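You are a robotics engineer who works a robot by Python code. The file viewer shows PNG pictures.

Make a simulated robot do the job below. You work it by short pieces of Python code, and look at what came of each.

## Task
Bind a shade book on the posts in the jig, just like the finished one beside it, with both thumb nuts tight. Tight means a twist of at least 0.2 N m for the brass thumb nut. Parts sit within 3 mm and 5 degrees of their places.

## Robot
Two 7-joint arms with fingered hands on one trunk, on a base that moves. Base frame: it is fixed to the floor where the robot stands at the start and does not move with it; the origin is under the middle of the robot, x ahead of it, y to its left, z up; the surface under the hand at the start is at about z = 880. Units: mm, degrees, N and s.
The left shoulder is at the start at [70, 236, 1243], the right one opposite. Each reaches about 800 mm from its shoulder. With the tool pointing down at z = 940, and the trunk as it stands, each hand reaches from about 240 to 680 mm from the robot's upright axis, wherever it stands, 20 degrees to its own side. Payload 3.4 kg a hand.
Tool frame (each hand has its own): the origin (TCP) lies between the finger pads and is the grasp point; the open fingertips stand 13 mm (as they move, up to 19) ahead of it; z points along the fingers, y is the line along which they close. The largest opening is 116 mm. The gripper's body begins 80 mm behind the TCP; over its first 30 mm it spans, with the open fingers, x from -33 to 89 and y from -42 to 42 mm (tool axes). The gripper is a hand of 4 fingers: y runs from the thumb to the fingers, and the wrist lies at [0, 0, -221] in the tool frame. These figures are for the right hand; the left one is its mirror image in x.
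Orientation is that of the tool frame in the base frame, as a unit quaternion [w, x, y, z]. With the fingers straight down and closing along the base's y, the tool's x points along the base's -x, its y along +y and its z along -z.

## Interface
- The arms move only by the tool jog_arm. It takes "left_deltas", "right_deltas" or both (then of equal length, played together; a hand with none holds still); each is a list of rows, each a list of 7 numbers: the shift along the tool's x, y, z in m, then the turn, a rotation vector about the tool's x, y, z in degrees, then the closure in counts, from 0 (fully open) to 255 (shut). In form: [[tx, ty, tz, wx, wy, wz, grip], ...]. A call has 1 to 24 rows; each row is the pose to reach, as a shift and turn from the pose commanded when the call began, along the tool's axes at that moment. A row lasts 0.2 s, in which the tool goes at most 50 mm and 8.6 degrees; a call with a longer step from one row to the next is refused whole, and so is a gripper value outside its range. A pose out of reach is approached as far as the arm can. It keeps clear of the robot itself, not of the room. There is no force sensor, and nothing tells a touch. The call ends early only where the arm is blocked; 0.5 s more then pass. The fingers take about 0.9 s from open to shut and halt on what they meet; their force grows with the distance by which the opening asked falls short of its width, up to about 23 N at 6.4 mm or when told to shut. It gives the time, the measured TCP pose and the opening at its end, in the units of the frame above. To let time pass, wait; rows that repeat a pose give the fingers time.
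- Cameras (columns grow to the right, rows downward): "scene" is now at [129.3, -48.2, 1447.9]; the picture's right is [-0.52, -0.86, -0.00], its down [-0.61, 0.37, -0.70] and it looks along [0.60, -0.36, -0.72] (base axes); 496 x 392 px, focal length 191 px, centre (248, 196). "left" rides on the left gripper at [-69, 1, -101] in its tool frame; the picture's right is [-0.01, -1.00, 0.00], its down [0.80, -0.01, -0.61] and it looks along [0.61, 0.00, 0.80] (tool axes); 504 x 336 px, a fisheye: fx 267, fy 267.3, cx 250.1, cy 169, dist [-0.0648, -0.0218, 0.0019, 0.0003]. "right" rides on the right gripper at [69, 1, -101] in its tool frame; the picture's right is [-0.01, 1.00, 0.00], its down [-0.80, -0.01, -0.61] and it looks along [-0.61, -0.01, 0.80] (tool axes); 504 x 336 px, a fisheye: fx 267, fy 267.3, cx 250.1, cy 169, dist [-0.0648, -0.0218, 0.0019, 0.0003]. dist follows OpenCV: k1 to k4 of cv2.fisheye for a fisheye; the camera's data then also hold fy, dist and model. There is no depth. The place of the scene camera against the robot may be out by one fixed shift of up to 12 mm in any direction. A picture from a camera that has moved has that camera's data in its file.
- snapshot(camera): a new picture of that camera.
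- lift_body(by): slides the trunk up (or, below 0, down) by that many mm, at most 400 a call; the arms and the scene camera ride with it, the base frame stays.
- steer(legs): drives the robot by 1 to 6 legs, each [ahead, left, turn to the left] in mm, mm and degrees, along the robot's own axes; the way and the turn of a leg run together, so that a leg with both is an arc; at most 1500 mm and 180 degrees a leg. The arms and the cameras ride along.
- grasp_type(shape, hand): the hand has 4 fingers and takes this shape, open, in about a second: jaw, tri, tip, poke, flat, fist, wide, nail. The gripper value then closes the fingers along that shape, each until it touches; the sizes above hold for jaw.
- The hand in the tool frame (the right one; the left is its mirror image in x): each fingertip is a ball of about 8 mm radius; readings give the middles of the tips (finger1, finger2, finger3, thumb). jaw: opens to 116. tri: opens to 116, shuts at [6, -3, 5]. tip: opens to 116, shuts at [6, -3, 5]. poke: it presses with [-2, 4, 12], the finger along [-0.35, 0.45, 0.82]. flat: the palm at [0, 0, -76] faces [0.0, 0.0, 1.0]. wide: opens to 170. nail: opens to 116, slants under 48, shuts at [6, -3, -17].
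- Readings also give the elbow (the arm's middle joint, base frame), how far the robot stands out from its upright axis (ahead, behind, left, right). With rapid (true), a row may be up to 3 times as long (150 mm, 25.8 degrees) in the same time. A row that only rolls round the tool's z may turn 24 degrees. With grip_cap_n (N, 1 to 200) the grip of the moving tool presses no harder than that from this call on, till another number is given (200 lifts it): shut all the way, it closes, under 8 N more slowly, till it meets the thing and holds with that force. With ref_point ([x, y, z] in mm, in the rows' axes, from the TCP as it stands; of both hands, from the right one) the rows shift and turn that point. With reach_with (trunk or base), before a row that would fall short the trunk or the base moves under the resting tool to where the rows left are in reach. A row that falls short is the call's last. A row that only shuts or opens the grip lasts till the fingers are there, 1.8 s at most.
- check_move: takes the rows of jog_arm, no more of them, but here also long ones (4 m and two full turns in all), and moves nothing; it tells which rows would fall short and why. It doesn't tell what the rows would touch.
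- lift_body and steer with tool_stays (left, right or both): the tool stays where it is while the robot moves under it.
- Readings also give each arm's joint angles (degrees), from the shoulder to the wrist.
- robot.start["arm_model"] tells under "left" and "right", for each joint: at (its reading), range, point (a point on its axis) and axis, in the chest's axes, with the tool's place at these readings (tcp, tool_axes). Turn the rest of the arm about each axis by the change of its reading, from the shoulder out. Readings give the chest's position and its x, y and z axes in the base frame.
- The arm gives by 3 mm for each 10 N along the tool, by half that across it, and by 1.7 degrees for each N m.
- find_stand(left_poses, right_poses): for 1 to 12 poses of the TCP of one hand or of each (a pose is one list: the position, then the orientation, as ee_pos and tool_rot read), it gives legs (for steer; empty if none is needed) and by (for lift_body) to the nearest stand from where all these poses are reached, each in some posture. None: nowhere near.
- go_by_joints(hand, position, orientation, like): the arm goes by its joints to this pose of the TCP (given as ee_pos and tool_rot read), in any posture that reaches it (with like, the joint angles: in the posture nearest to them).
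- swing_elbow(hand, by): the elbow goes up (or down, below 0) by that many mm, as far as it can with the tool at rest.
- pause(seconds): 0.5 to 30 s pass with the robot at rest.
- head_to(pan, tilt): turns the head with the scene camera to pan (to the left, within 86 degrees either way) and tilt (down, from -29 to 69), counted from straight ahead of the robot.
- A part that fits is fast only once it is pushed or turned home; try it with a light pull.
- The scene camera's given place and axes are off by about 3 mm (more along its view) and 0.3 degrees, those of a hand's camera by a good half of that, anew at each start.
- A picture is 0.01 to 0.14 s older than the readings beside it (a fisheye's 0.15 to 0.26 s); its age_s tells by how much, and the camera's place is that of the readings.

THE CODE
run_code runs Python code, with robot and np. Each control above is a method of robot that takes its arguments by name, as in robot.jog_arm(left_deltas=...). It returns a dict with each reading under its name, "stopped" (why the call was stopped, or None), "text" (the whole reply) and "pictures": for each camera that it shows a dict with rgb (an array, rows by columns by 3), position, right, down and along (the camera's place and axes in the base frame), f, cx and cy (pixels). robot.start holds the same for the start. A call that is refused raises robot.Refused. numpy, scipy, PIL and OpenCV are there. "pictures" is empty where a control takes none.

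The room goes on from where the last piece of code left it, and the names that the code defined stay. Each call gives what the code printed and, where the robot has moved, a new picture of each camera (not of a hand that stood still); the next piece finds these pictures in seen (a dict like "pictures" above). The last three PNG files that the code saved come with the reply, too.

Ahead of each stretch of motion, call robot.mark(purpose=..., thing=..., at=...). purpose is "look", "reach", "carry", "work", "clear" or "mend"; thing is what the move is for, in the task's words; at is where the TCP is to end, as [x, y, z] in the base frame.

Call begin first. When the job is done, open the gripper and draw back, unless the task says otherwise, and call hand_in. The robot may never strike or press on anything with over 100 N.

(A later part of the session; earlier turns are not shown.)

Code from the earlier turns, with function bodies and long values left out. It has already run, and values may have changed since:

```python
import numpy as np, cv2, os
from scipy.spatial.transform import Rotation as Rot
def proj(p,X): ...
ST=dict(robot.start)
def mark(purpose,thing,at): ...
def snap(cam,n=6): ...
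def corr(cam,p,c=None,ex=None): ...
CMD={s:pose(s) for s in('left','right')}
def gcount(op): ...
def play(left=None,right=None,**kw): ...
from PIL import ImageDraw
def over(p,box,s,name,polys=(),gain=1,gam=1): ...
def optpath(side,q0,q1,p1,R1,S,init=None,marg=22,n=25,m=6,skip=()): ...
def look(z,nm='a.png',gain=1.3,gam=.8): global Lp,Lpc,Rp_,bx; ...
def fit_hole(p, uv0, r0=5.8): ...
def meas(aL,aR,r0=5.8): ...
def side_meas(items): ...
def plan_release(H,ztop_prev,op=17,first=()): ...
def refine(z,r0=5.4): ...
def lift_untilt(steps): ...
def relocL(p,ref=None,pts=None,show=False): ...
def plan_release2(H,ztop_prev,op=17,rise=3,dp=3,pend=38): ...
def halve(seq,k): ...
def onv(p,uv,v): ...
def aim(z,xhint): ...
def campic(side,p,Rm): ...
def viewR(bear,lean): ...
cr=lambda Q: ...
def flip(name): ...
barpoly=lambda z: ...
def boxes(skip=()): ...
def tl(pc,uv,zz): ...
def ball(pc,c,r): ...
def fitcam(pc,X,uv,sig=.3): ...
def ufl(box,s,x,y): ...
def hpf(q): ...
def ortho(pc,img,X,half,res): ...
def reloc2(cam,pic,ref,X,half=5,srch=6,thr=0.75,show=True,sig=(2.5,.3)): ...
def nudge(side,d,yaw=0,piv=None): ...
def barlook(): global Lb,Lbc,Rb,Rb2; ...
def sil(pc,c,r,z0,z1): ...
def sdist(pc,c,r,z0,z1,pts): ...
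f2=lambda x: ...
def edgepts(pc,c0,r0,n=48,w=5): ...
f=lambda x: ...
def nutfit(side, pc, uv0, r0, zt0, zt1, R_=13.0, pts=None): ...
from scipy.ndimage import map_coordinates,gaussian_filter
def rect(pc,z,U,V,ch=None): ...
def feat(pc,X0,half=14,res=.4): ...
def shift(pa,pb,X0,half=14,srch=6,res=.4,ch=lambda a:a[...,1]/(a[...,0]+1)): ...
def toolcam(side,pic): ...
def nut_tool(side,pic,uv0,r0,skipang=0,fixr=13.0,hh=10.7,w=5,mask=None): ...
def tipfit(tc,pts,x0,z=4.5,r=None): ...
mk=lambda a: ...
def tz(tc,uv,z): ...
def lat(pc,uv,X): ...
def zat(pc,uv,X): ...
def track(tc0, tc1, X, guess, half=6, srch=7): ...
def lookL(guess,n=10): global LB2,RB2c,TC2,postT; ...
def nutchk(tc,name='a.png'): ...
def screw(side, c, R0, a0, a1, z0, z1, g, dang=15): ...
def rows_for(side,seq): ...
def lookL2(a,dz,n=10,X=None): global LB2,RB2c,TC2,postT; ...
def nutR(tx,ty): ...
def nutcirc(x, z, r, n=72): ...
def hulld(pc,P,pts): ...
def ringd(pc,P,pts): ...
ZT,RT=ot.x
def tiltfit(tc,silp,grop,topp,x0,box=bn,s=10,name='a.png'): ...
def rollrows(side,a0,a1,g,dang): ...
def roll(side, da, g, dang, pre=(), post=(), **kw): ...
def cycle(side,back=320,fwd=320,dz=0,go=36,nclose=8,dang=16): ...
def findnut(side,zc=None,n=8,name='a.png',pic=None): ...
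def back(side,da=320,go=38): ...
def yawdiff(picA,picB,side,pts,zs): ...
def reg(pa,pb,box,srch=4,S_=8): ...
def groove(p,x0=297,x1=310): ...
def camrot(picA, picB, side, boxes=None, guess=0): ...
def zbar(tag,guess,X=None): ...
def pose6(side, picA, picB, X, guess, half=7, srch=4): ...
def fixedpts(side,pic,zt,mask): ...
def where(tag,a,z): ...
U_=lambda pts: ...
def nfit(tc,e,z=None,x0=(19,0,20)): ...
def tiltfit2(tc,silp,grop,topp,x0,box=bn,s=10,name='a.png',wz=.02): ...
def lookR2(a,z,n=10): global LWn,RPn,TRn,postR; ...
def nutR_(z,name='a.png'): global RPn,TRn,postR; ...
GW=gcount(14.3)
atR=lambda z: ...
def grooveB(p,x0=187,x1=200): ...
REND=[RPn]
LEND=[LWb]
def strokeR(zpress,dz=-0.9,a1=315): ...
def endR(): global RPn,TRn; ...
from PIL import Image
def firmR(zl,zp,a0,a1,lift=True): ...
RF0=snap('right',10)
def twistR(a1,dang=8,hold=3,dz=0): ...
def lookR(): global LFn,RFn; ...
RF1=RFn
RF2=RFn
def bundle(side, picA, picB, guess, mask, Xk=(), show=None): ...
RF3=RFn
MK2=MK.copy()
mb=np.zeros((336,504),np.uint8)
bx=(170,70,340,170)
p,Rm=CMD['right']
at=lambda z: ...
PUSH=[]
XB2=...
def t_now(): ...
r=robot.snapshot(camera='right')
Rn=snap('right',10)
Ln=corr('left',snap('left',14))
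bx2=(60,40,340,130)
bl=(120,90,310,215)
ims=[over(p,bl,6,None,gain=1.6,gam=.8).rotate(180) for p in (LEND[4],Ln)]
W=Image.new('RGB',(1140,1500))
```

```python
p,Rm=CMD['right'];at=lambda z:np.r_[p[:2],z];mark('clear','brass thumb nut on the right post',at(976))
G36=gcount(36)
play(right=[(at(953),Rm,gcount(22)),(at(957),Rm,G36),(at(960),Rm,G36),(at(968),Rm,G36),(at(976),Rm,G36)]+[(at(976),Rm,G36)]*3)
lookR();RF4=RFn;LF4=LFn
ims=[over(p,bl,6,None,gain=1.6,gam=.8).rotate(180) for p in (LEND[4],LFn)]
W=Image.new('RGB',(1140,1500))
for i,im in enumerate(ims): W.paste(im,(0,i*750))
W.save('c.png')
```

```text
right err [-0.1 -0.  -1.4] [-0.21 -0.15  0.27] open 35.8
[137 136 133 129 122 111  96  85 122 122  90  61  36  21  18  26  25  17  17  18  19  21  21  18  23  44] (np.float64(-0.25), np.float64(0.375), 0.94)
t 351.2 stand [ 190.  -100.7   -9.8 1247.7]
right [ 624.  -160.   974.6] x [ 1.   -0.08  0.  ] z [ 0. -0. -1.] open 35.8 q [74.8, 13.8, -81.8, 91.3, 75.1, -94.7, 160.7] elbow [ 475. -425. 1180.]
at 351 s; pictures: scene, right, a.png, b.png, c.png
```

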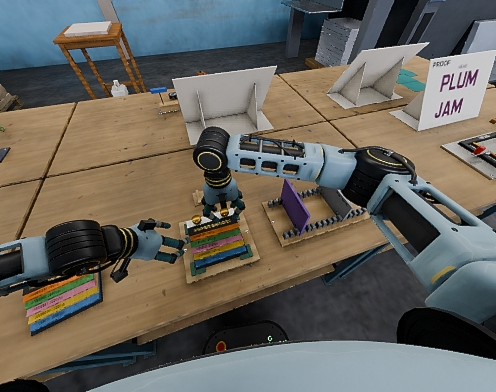

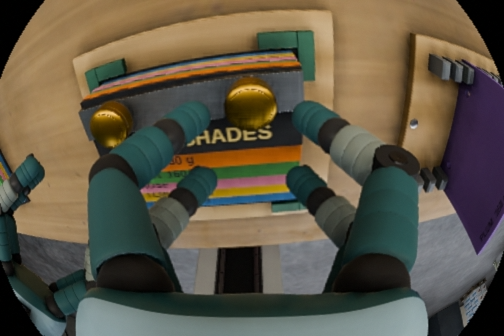

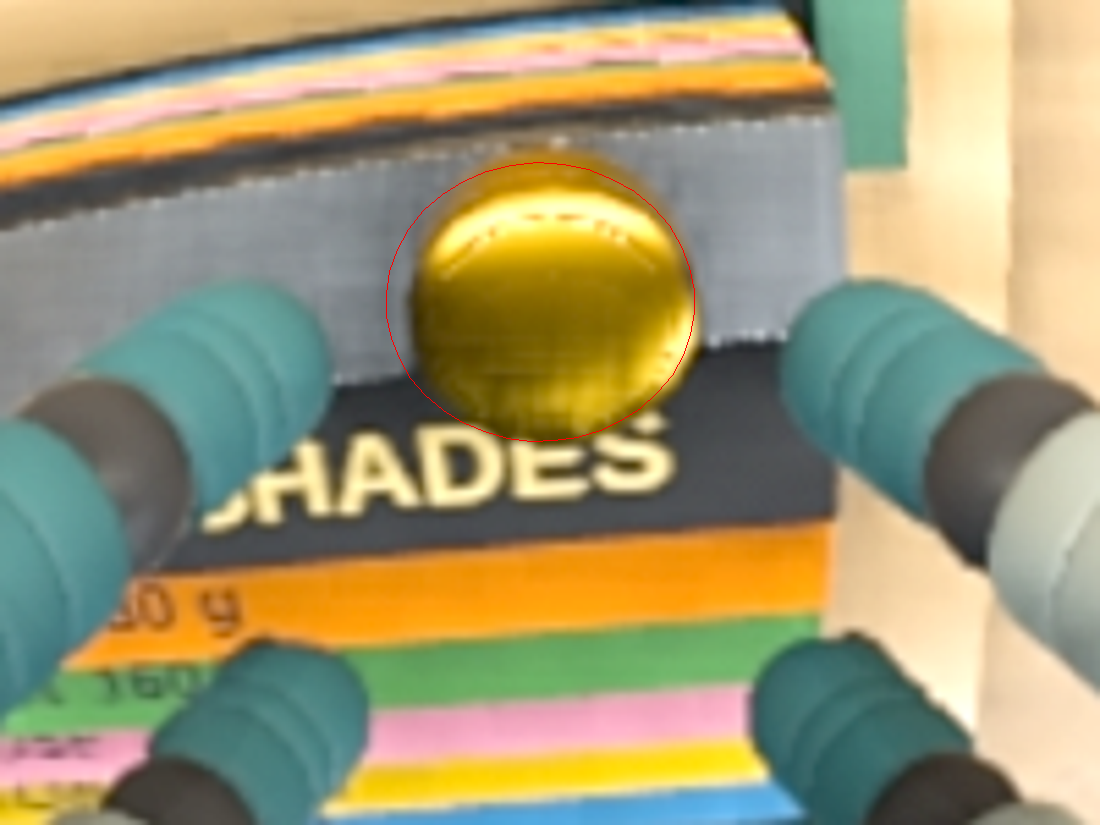

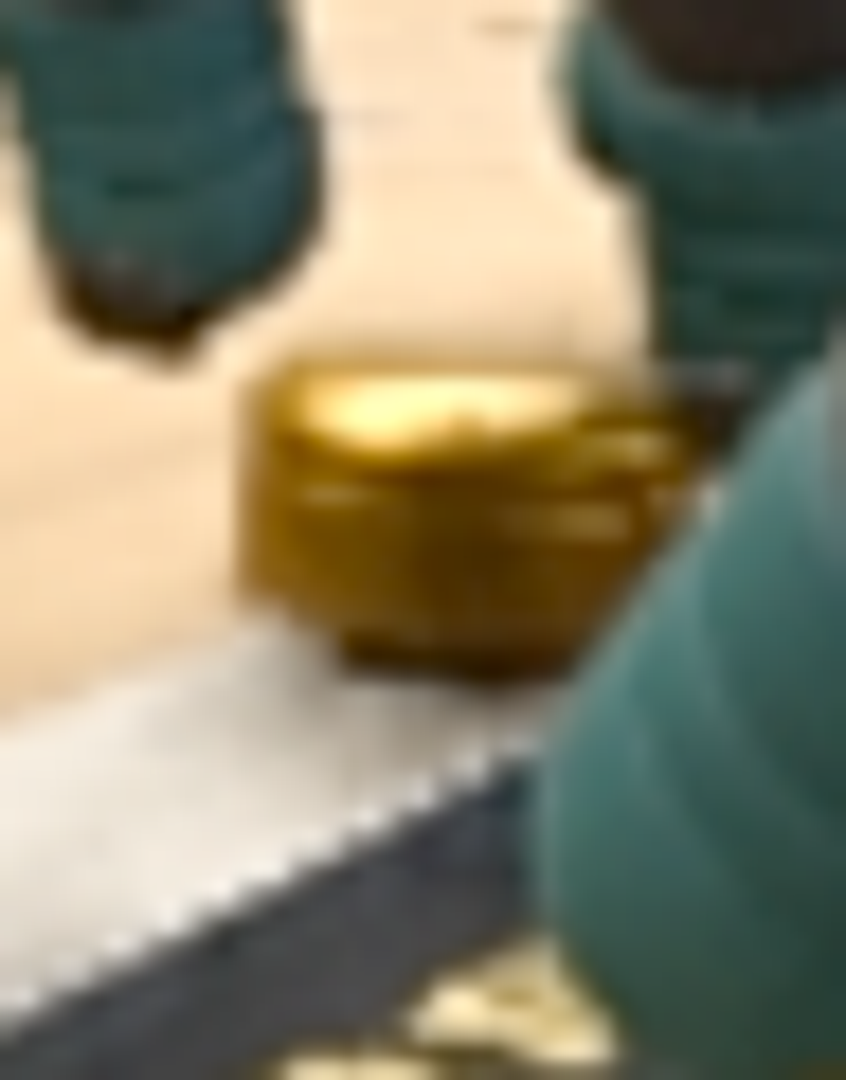

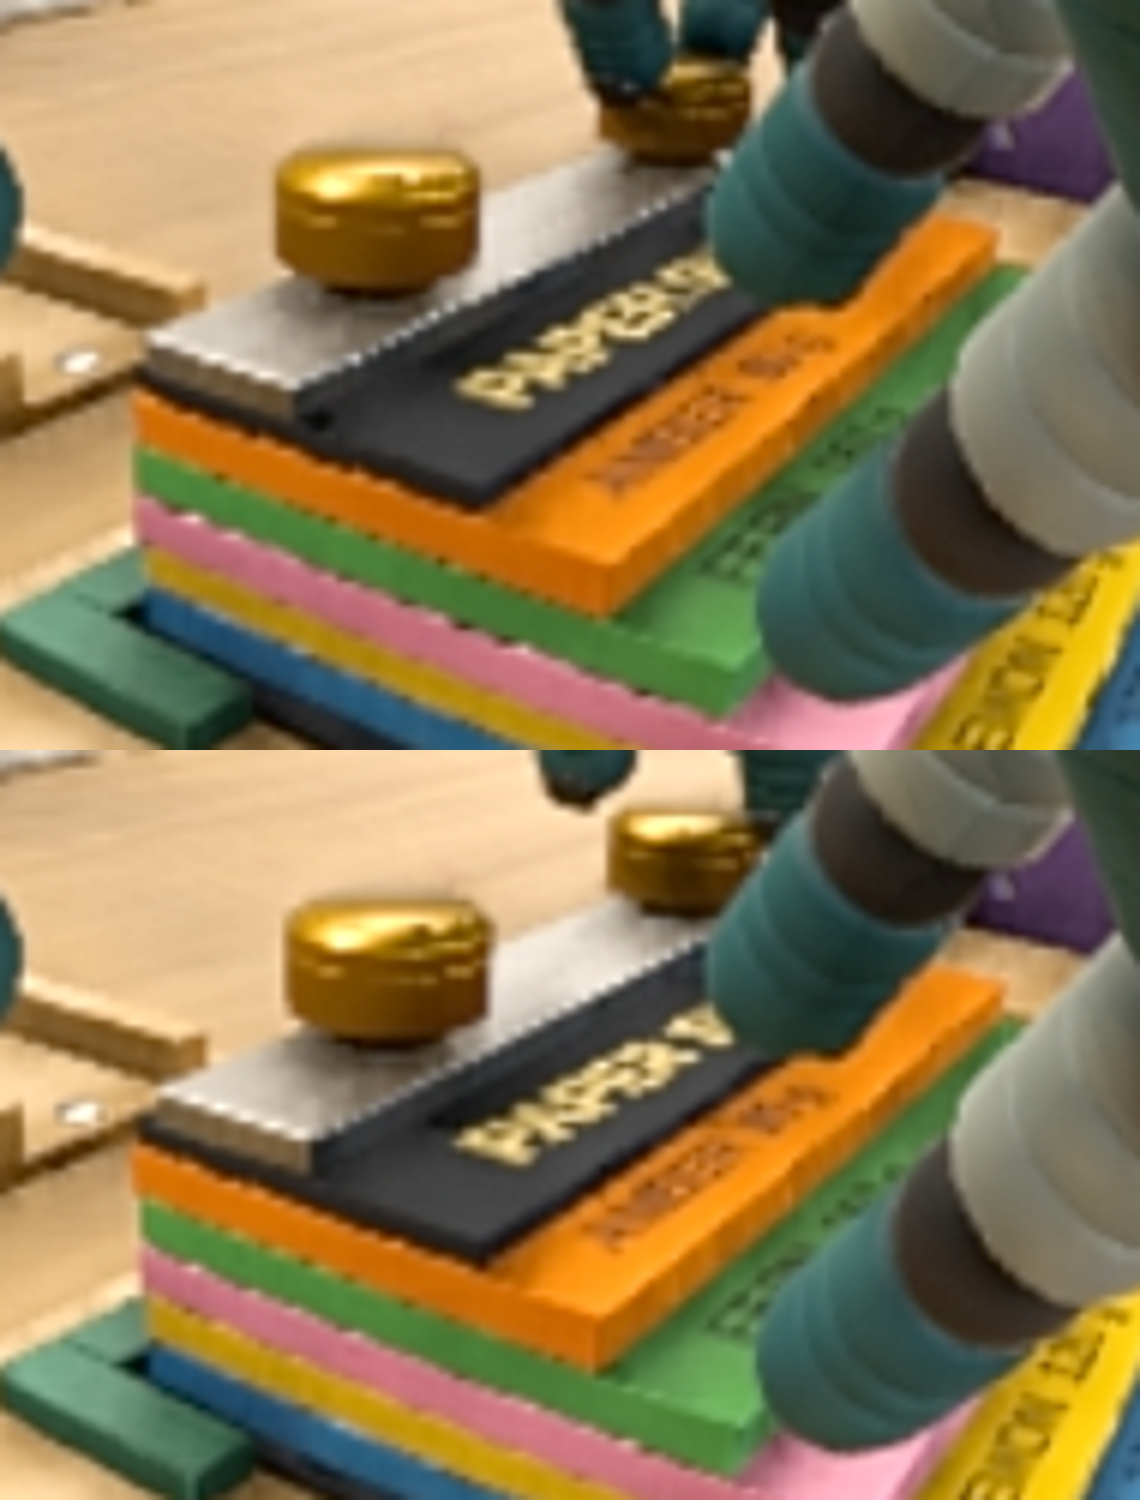

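```python
from scipy.ndimage import gaussian_filter
def topview(side,pic,c,z,r=12,res=.08):
    tc=toolcam(side,pic);a=np.arange(-r,r+1e-6,res);X_,Y_=np.meshgrid(a,a,indexing='ij');sx=1 if side=='right' else -1
    uv=proj(tc,np.c_[c[0]-sx*X_.ravel(),c[1]+sx*Y_.ravel(),np.full(X_.size,z)])
    g=np.log(tc['rgb'][...,:2].astype(float).sum(2)+8);hp=g-gaussian_filter(g,1.6)
    return map_coordinates(hp,[uv[:,1],uv[:,0]],order=3).reshape(X_.shape)
items=[('E0',REND[0],11),('E1',REND[1],11),('E2',REND[2],10),('E3',REND[3],9.5),('E4',REND[4],9),('F0',RF0,6),('F1',RF1,6),('F2',RF2,-4),('F3',RF3,0),('F4',RF4,17)]
W=Image.new('L',(5*380,2*380))
for i,(nm,p_,z) in enumerate(items):
    v=topview('right',p_,(19,1),z,r=14,res=28/379);im=Image.fromarray(np.clip(128+v*2200,0,255).astype(np.uint8));ImageDraw.Draw(im).text((5,5),nm,fill=255);W.paste(im,((i%5)*380,(i//5)*380))
W.save('a.png')
```

```text
at 351 s; pictures: a.png
```

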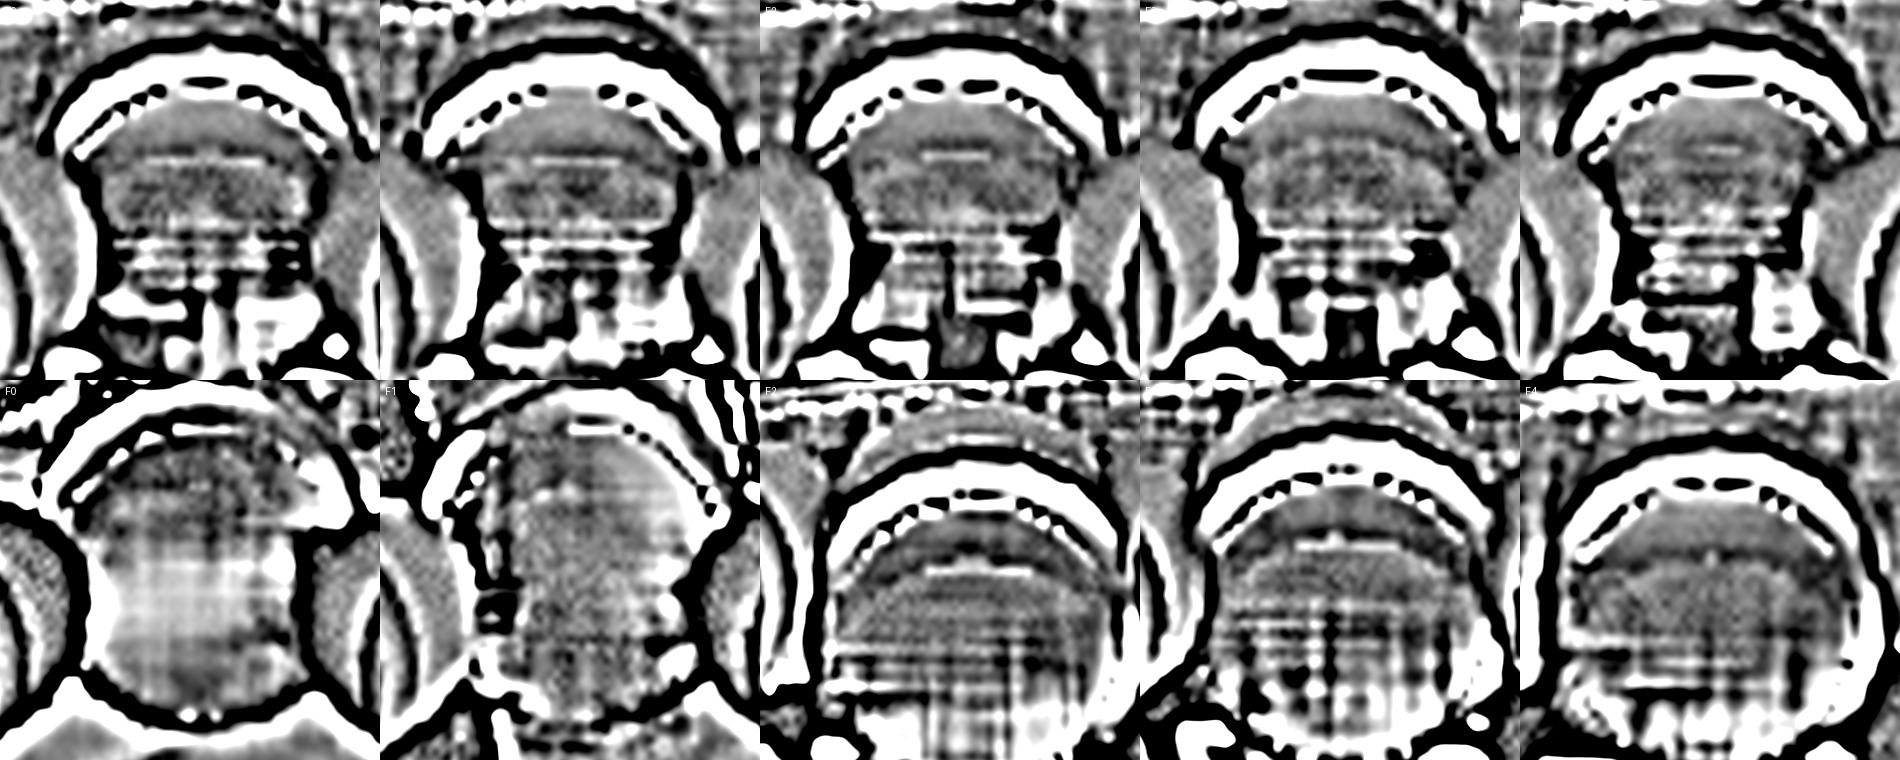

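```python
tc=toolcam('right',RF4)
e=edgepts(tc,np.array([250.,105.]),26.,w=4);aa=np.linspace(0,360,48,endpoint=False)
X=nfit(tc,e[(aa<215)|(aa>325)],x0=(19,0,25))
X2=nfit(tc,e[(aa<215)|(aa>325)],z=35.-9.35,x0=(19,0,25))
over(tc,(170,50,330,160),7,'a.png',[(nutcirc(np.r_[X2,0,0],z,r),'red') for z,r in((-5.35,13),(5.35,13),(ZT,RT))],gain=1.7,gam=.7)
XJ=np.array([tz(toolcam('right',RF2),p,z) for p,z in [((263,39),55),((323,37),55),((323,93),55),((76,88),55),((116,69),55),((301,38),55),((344,16),63),((62,67),63),((427,42),63),((427,138),63),((445,65),45),((420,185),45),((275,222),55)]])
for nm,pic,g_ in (('F3',RF3,[1.6,-1,4,0,0,0]),('F4',RF4,[2,-1,21,0,0,0]),('E4',REND[4],[2,0,13.5,0,0,0]),('E3',REND[3],[2,0,13.8,0,0,0]),('P0',PUSH[0][1],[-2.4,-1,0,0,0,0])):
    print(nm,end='');pose6('right',RF2,pic,XJ,g_,half=8,srch=5)
```

```text
[15.    1.09 22.89] 0.59
[13.6   0.99 25.65] 0.78
F3  n 13 of 13 scene move [ 1.77 -0.74  3.98  0.07  0.35  0.05] mad 0.05
F4  n 12 of 13 scene move [ 1.09 -1.8  21.41  0.08  0.39 -0.02] mad 0.08
E4  n 13 of 13 scene move [ 1.96 -0.44 11.99 -0.31  0.39 -0.23] mad 0.14
E3  n 13 of 13 scene move [ 2.54 -0.13 12.53 -0.24  0.16 -0.19] mad 0.1
P0  n 13 of 13 scene move [-2.45 -0.68  0.13 -0.01 -0.11 -0.03] mad 0.04
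at 351 s; pictures: a.png
```

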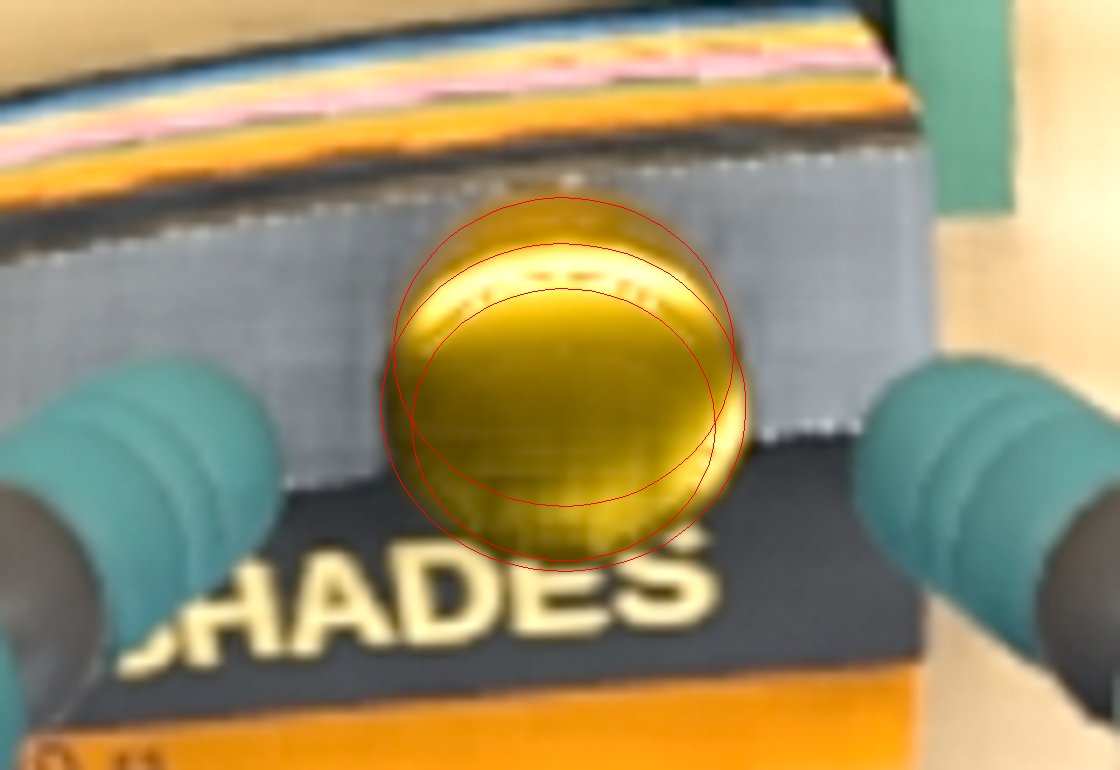

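```python
p,Rm=CMD['right'];pc=p+Rm@np.array([-3.8,0,0]);at=lambda z:np.r_[pc[:2],z]
mark('mend','brass thumb nut on the right post (centred grip)',at(951.5))
play(right=[(at(976),Rm,gcount(22)),(at(975),Rm,GW),(at(974),Rm,GW)]+[(at(z),Rm,GW) for z in (971,967,963,959,955,951.5,951.5,951.5,951.5)])
lookR();D0=RFn;print(ST['right_fingertips'])
pose6('right',RF2,D0,XJ,[5,-1,9.5,0,0,0],half=8,srch=5)
```

```text
right err [-0.5  0.3 15.9] [-0.87 -1.98  0.27] open 14.6
[19 17 16 15 16 17 21 32 48 57 56 32 35 37 19 24 24 19 18 19 20 22 25 28 30 31] (np.float64(-3.375), np.float64(0.875), 0.89)
t 354.3 stand [ 190.  -100.7   -9.8 1248.8]
right [ 619.9 -159.3  967.4] x [ 1.   -0.08  0.04] z [ 0.04 -0.01 -1.  ] open 14.6 q [73.8, 13.6, -82.8, 92.3, 72.4, -93.9, 162.1] elbow [ 475. -428. 1177.]
[[19.7, 11.2, 3.3], [-18.9, 15.4, 5.0], [-19.2, -14.5, 4.5], [19.1, -15.2, 5.4]]
  n 13 of 13 scene move [ 5.04 -1.1  13.92  0.32 -1.12 -0.09] mad 0.11
at 354 s; pictures: scene, right, a.png, b.png
```

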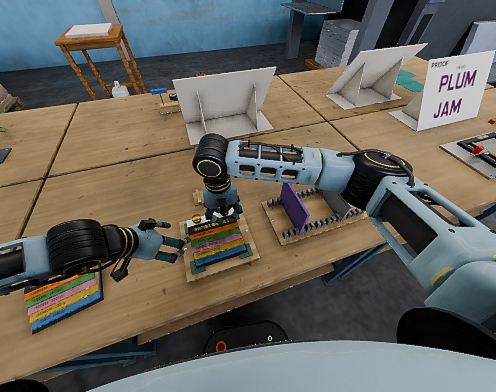

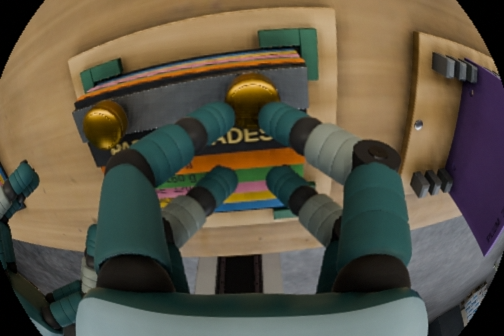

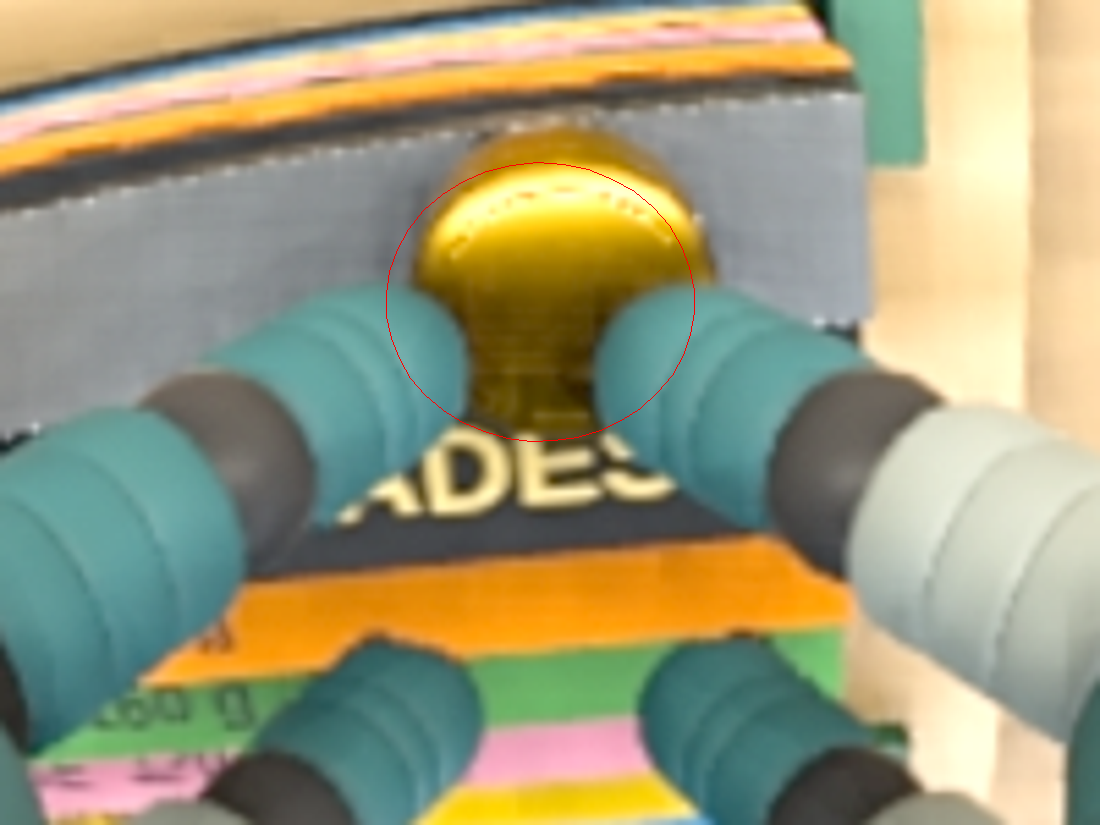

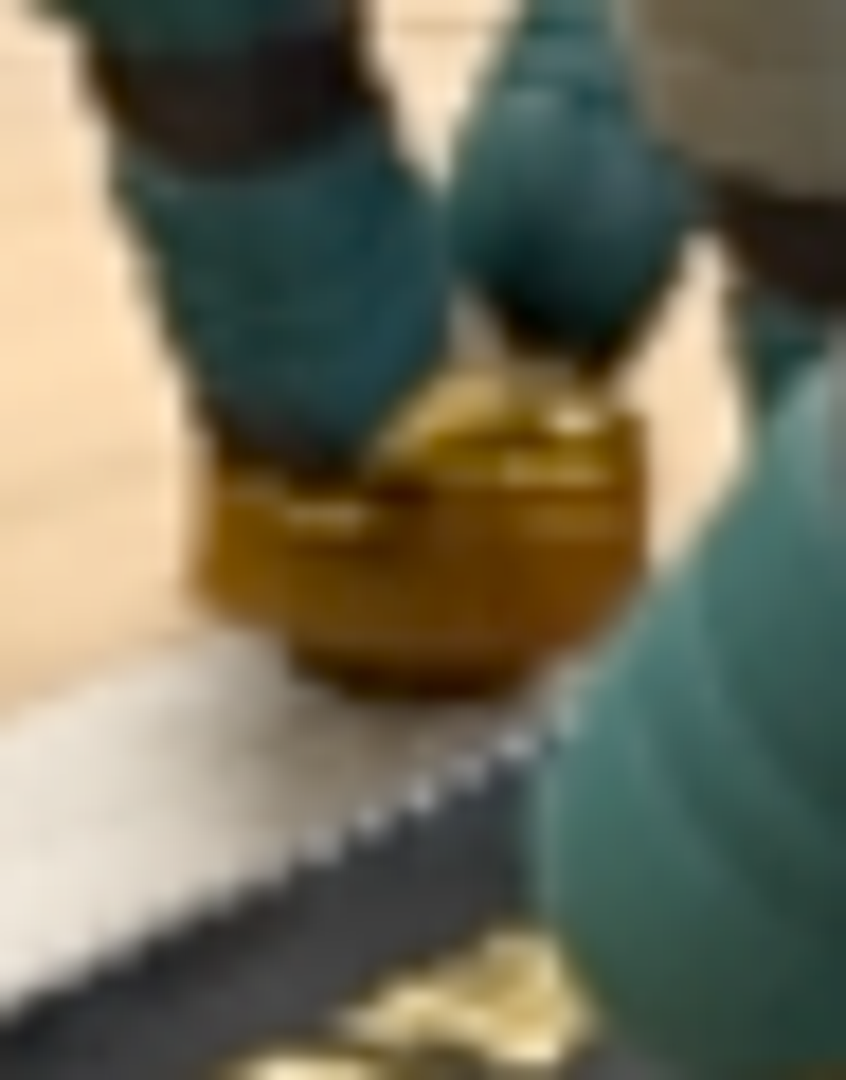

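```python
p,Rm=CMD['right'];p1=p+Rm@np.array([-6,0,0])
mark('work','brass thumb nut on the right post (tighten and measure)',p1)
play(right=[((p+p1)/2,Rm,GW)]+[(p1,Rm,GW)]*3)
lookR();D1=RFn;print(ST['right_fingertips'])
XJ0=np.array([Rot.from_rotvec(np.radians([.32,-1.12,-.09])).apply(P-[19,0,0])+[19,0,0]+np.array([5.04,-1.1,13.92]) for P in XJ])
pose6('right',D0,D1,XJ0,[3,0,0,0,0,0],half=8,srch=6)
```

```text
right err [ 5.1  0.  15.9] [-0.55 -2.63  0.38] open 14.6
[17 15 15 16 20 23 26 31 57 75 77 44 29 23 16 23 22 16 16 17 18 19 20 19 21 35] (np.float64(-0.375), np.float64(0.25), 0.94)
t 355.7 stand [ 190.3 -100.7   -9.8 1247.6]
right [ 619.4 -159.   967.4] x [ 1.   -0.08  0.05] z [ 0.05 -0.01 -1.  ] open 14.6 q [73.6, 14.4, -82.7, 94.3, 71.8, -93.7, 163.0] elbow [ 470. -428. 1175.]
[[19.7, 11.2, 3.3], [-18.9, 15.4, 5.0], [-19.2, -14.5, 4.5], [19.1, -15.2, 5.4]]
  n 13 of 13 scene move [ 0.36  0.5   0.4  -0.3  -0.57  0.13] mad 0.06
at 356 s; pictures: scene, a.png, b.png
```

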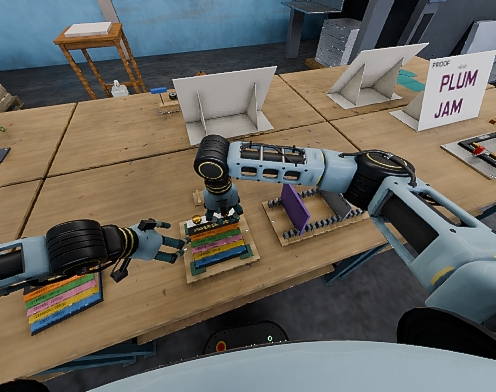

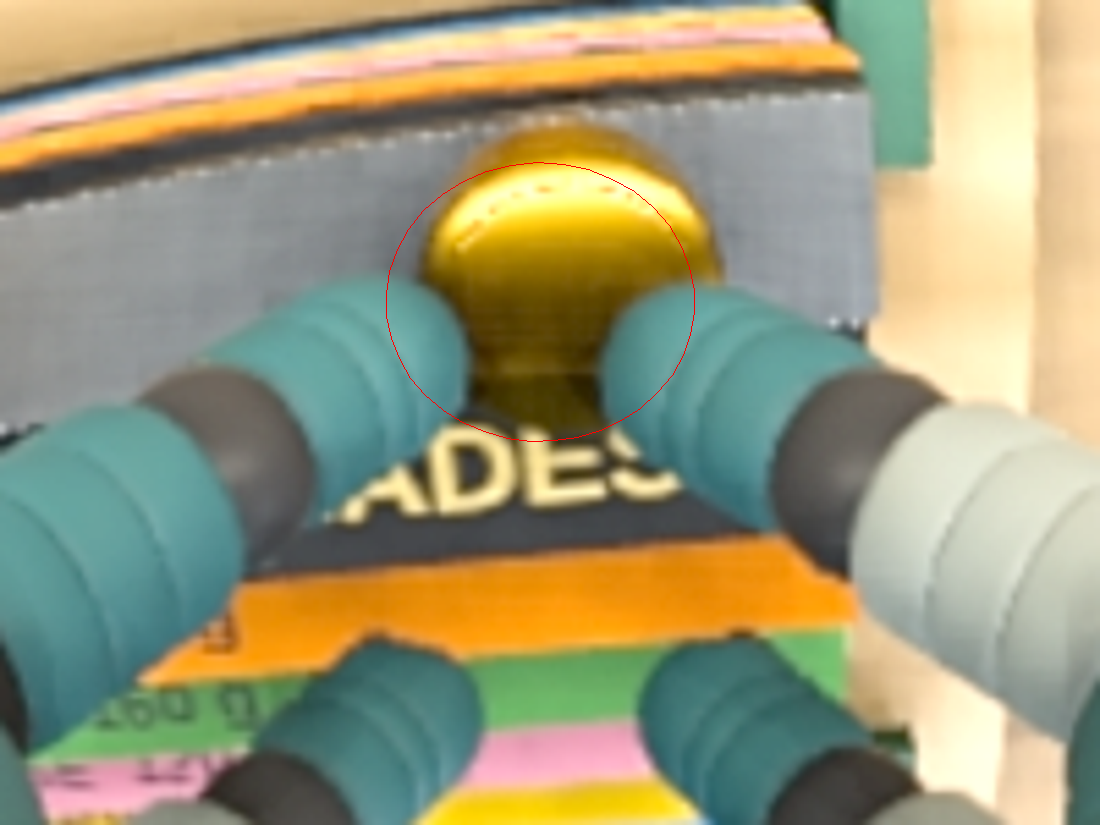

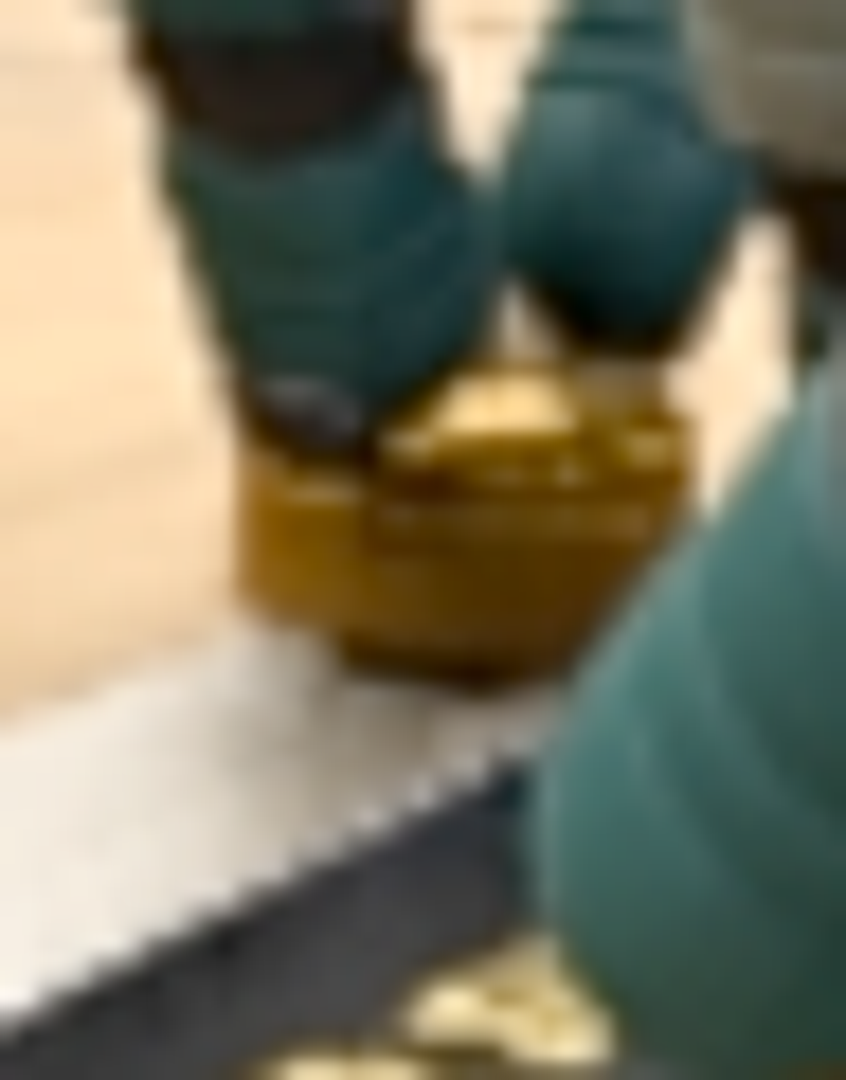

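```python
p,Rm=CMD['right'];p1=p+Rm@np.array([-2.2,0,0])
play(right=[(p1,Rm,GW)]*4)
lookR();D2=RFn;print(ST['right_fingertips'])
pose6('right',D0,D2,XJ0,[1,0,0,0,-.7,0],half=8,srch=6)
ims=[over(toolcam('right',p),(205,62,300,140),6.5,None,gain=1.5,gam=.8) for p in (D0,D1,D2)]
W=Image.new('RGB',(ims[0].width*3,ims[0].height))
for i,im in enumerate(ims): W.paste(im,(i*im.width,0))
W.save('c.png')
```

```text
right err [-3.2  1.5  0.2] [ 0.16 -0.32  0.27] open 15.2
[62 59 55 51 49 46 41 33 24 18 16 16 16 18 21 22 21 19 18 20 20 19 21 22 23 27] (np.float64(-2.25), np.float64(0.5), 0.9)
t 357.2 stand [ 189.8 -100.7   -9.8 1247.3]
right [ 608.9 -157.4  951.7] x [ 1.   -0.08  0.01] z [ 0.01  0.   -1.  ] open 15.2 q [71.9, 14.8, -83.3, 94.1, 72.6, -92.8, 162.7] elbow [ 468. -432. 1169.]
[[19.6, 34.2, 8.9], [-19.0, 6.4, 2.4], [-19.1, -6.0, 0.9], [19.8, -10.2, 2.6]]
  n 1 of 13 scene move [ 0.32  0.44 -0.75 -0.   -0.   -0.7 ] mad 0.0
at 357 s; pictures: scene, right, a.png, b.png, c.png
```

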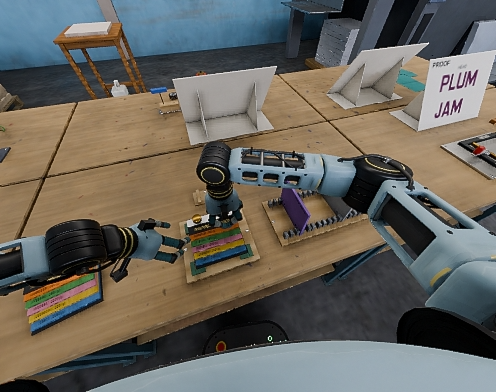

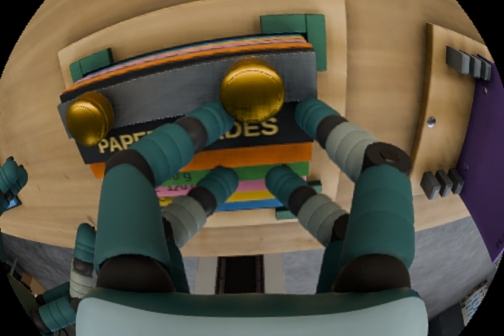

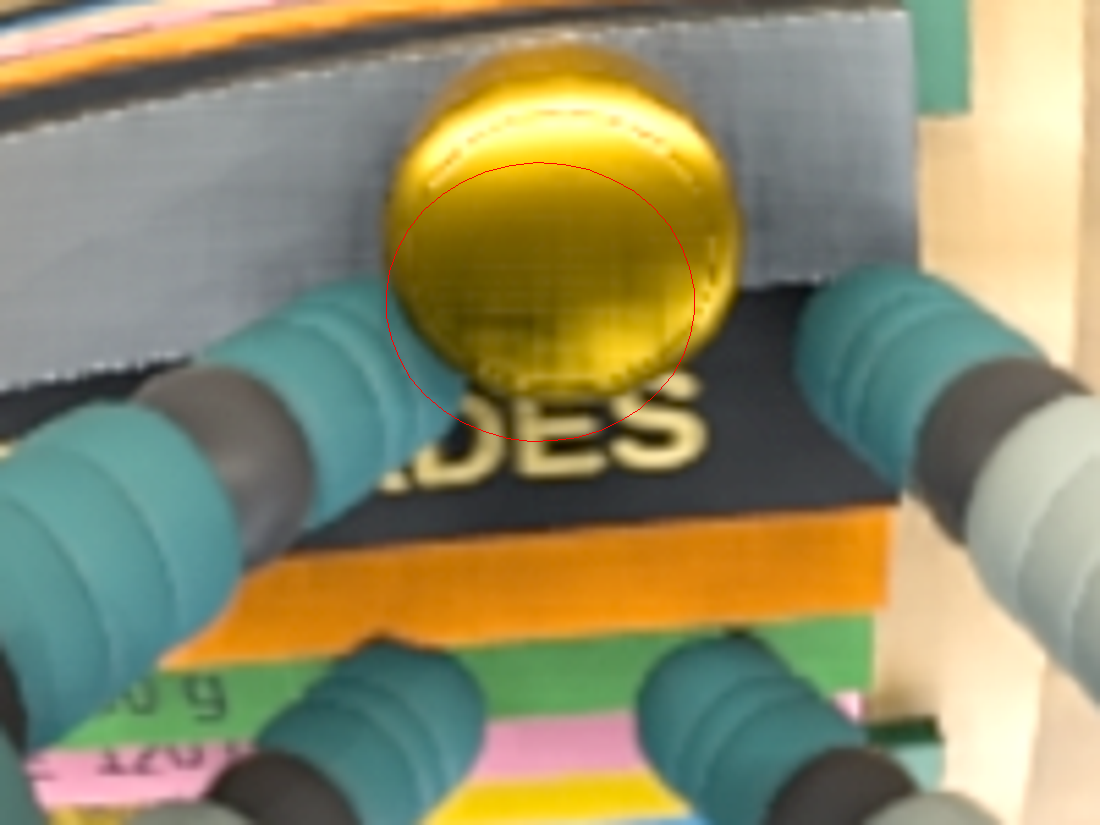

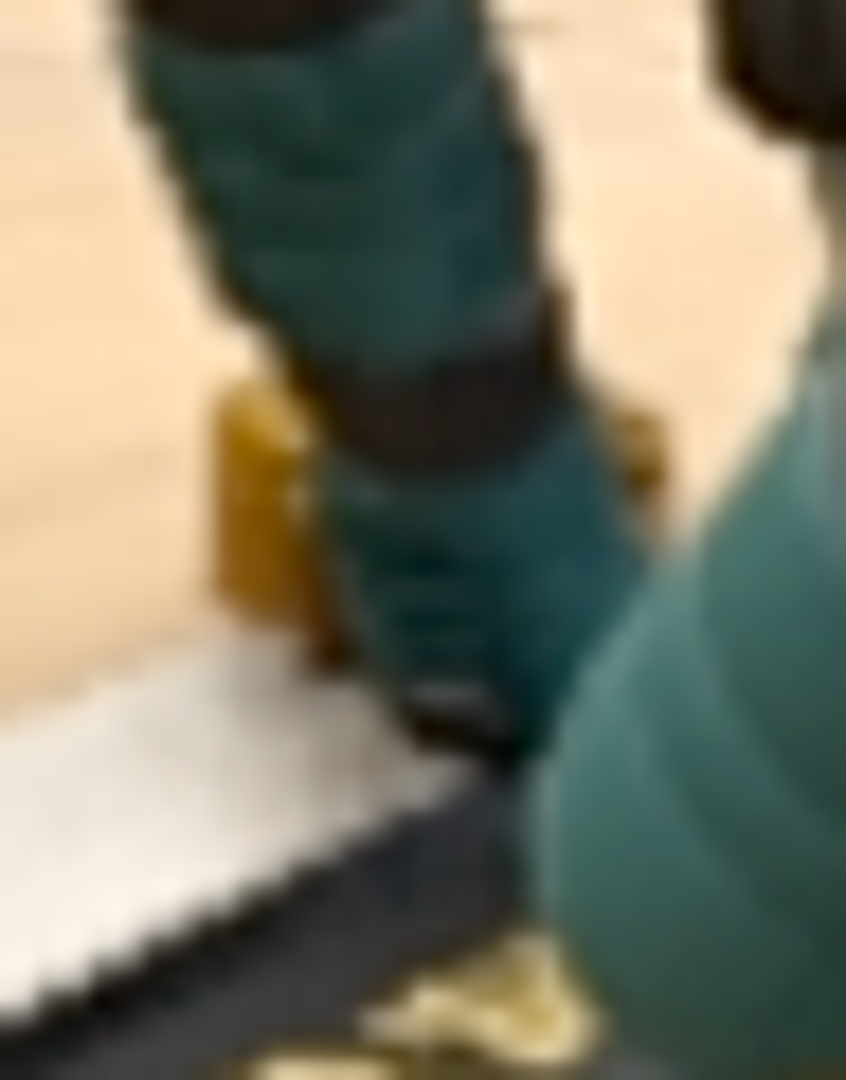

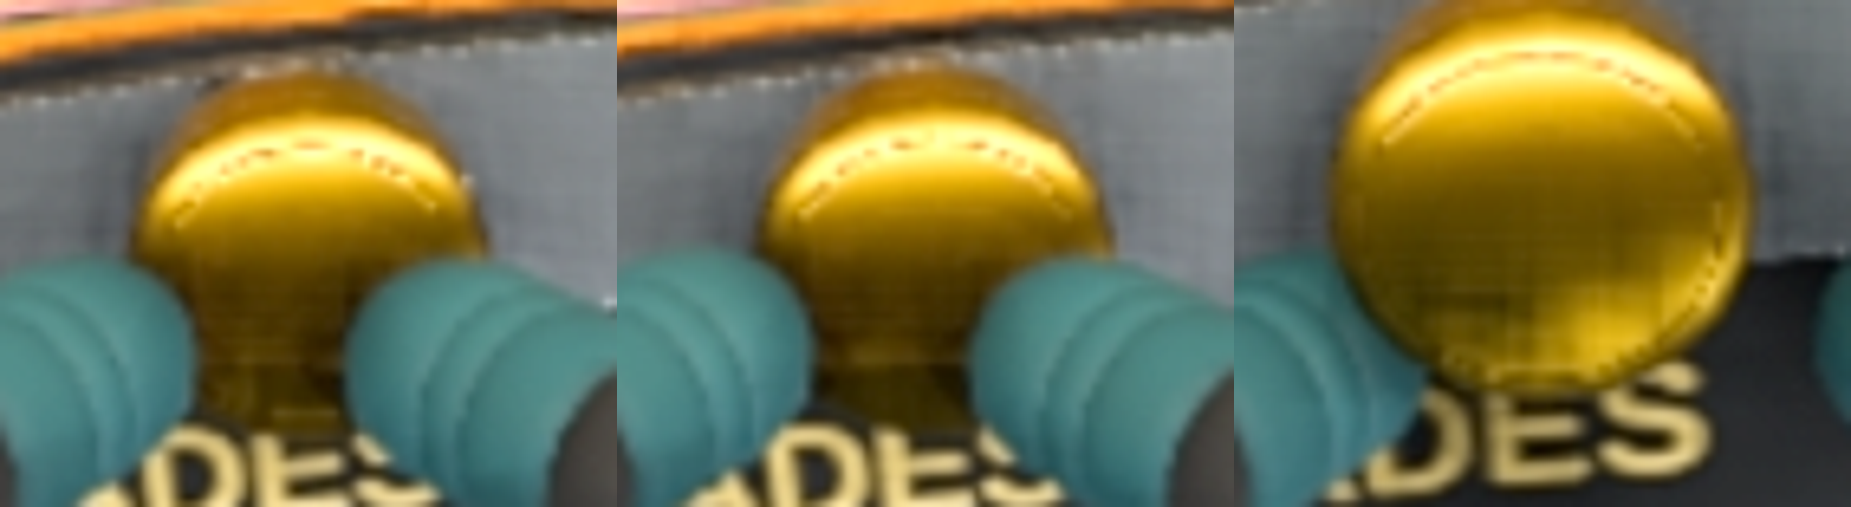

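```python
p,Rm=CMD['right'];at=lambda z:np.r_[p[:2],z];mark('mend','right hand clear of the thumb nut',at(980))
play(right=[(at(955),Rm,gcount(24)),(at(961),Rm,G36),(at(970),Rm,G36),(at(980),Rm,G36)]+[(at(980),Rm,G36)]*3)
lookR();RF5=RFn;LF5=LFn;print(ST['right_fingertips'])
ims=[over(p,bl,6,None,gain=1.6,gam=.8).rotate(180) for p in (LF4,LFn)]
W=Image.new('RGB',(1140,1500))
for i,im in enumerate(ims): W.paste(im,(0,i*750))
W.save('c.png')
```

```text
right err [-1.8  0.3 -2. ] [ 0.15 -0.21  0.16] open 35.9
[ 80  85  94 104 108 110 104  91 128 128  96  77  45  21  20  27  25  18  18  19  20  21  22  20  25  43] (np.float64(-1.375), np.float64(0.125), 0.96)
t 358.9 stand [ 190.  -100.7   -9.8 1247.7]
right [ 610.3 -158.5  978. ] x [ 1.   -0.08  0.  ] z [ 0.  0. -1.] open 35.9 q [73.9, 14.7, -80.9, 95.0, 74.7, -95.8, 163.2] elbow [ 473. -430. 1174.]
[[19.1, 25.6, 5.8], [-19.3, 25.7, 5.2], [-19.0, -25.8, 5.1], [19.4, -26.3, 4.8]]
at 359 s; pictures: scene, right, a.png, b.png, c.png
```

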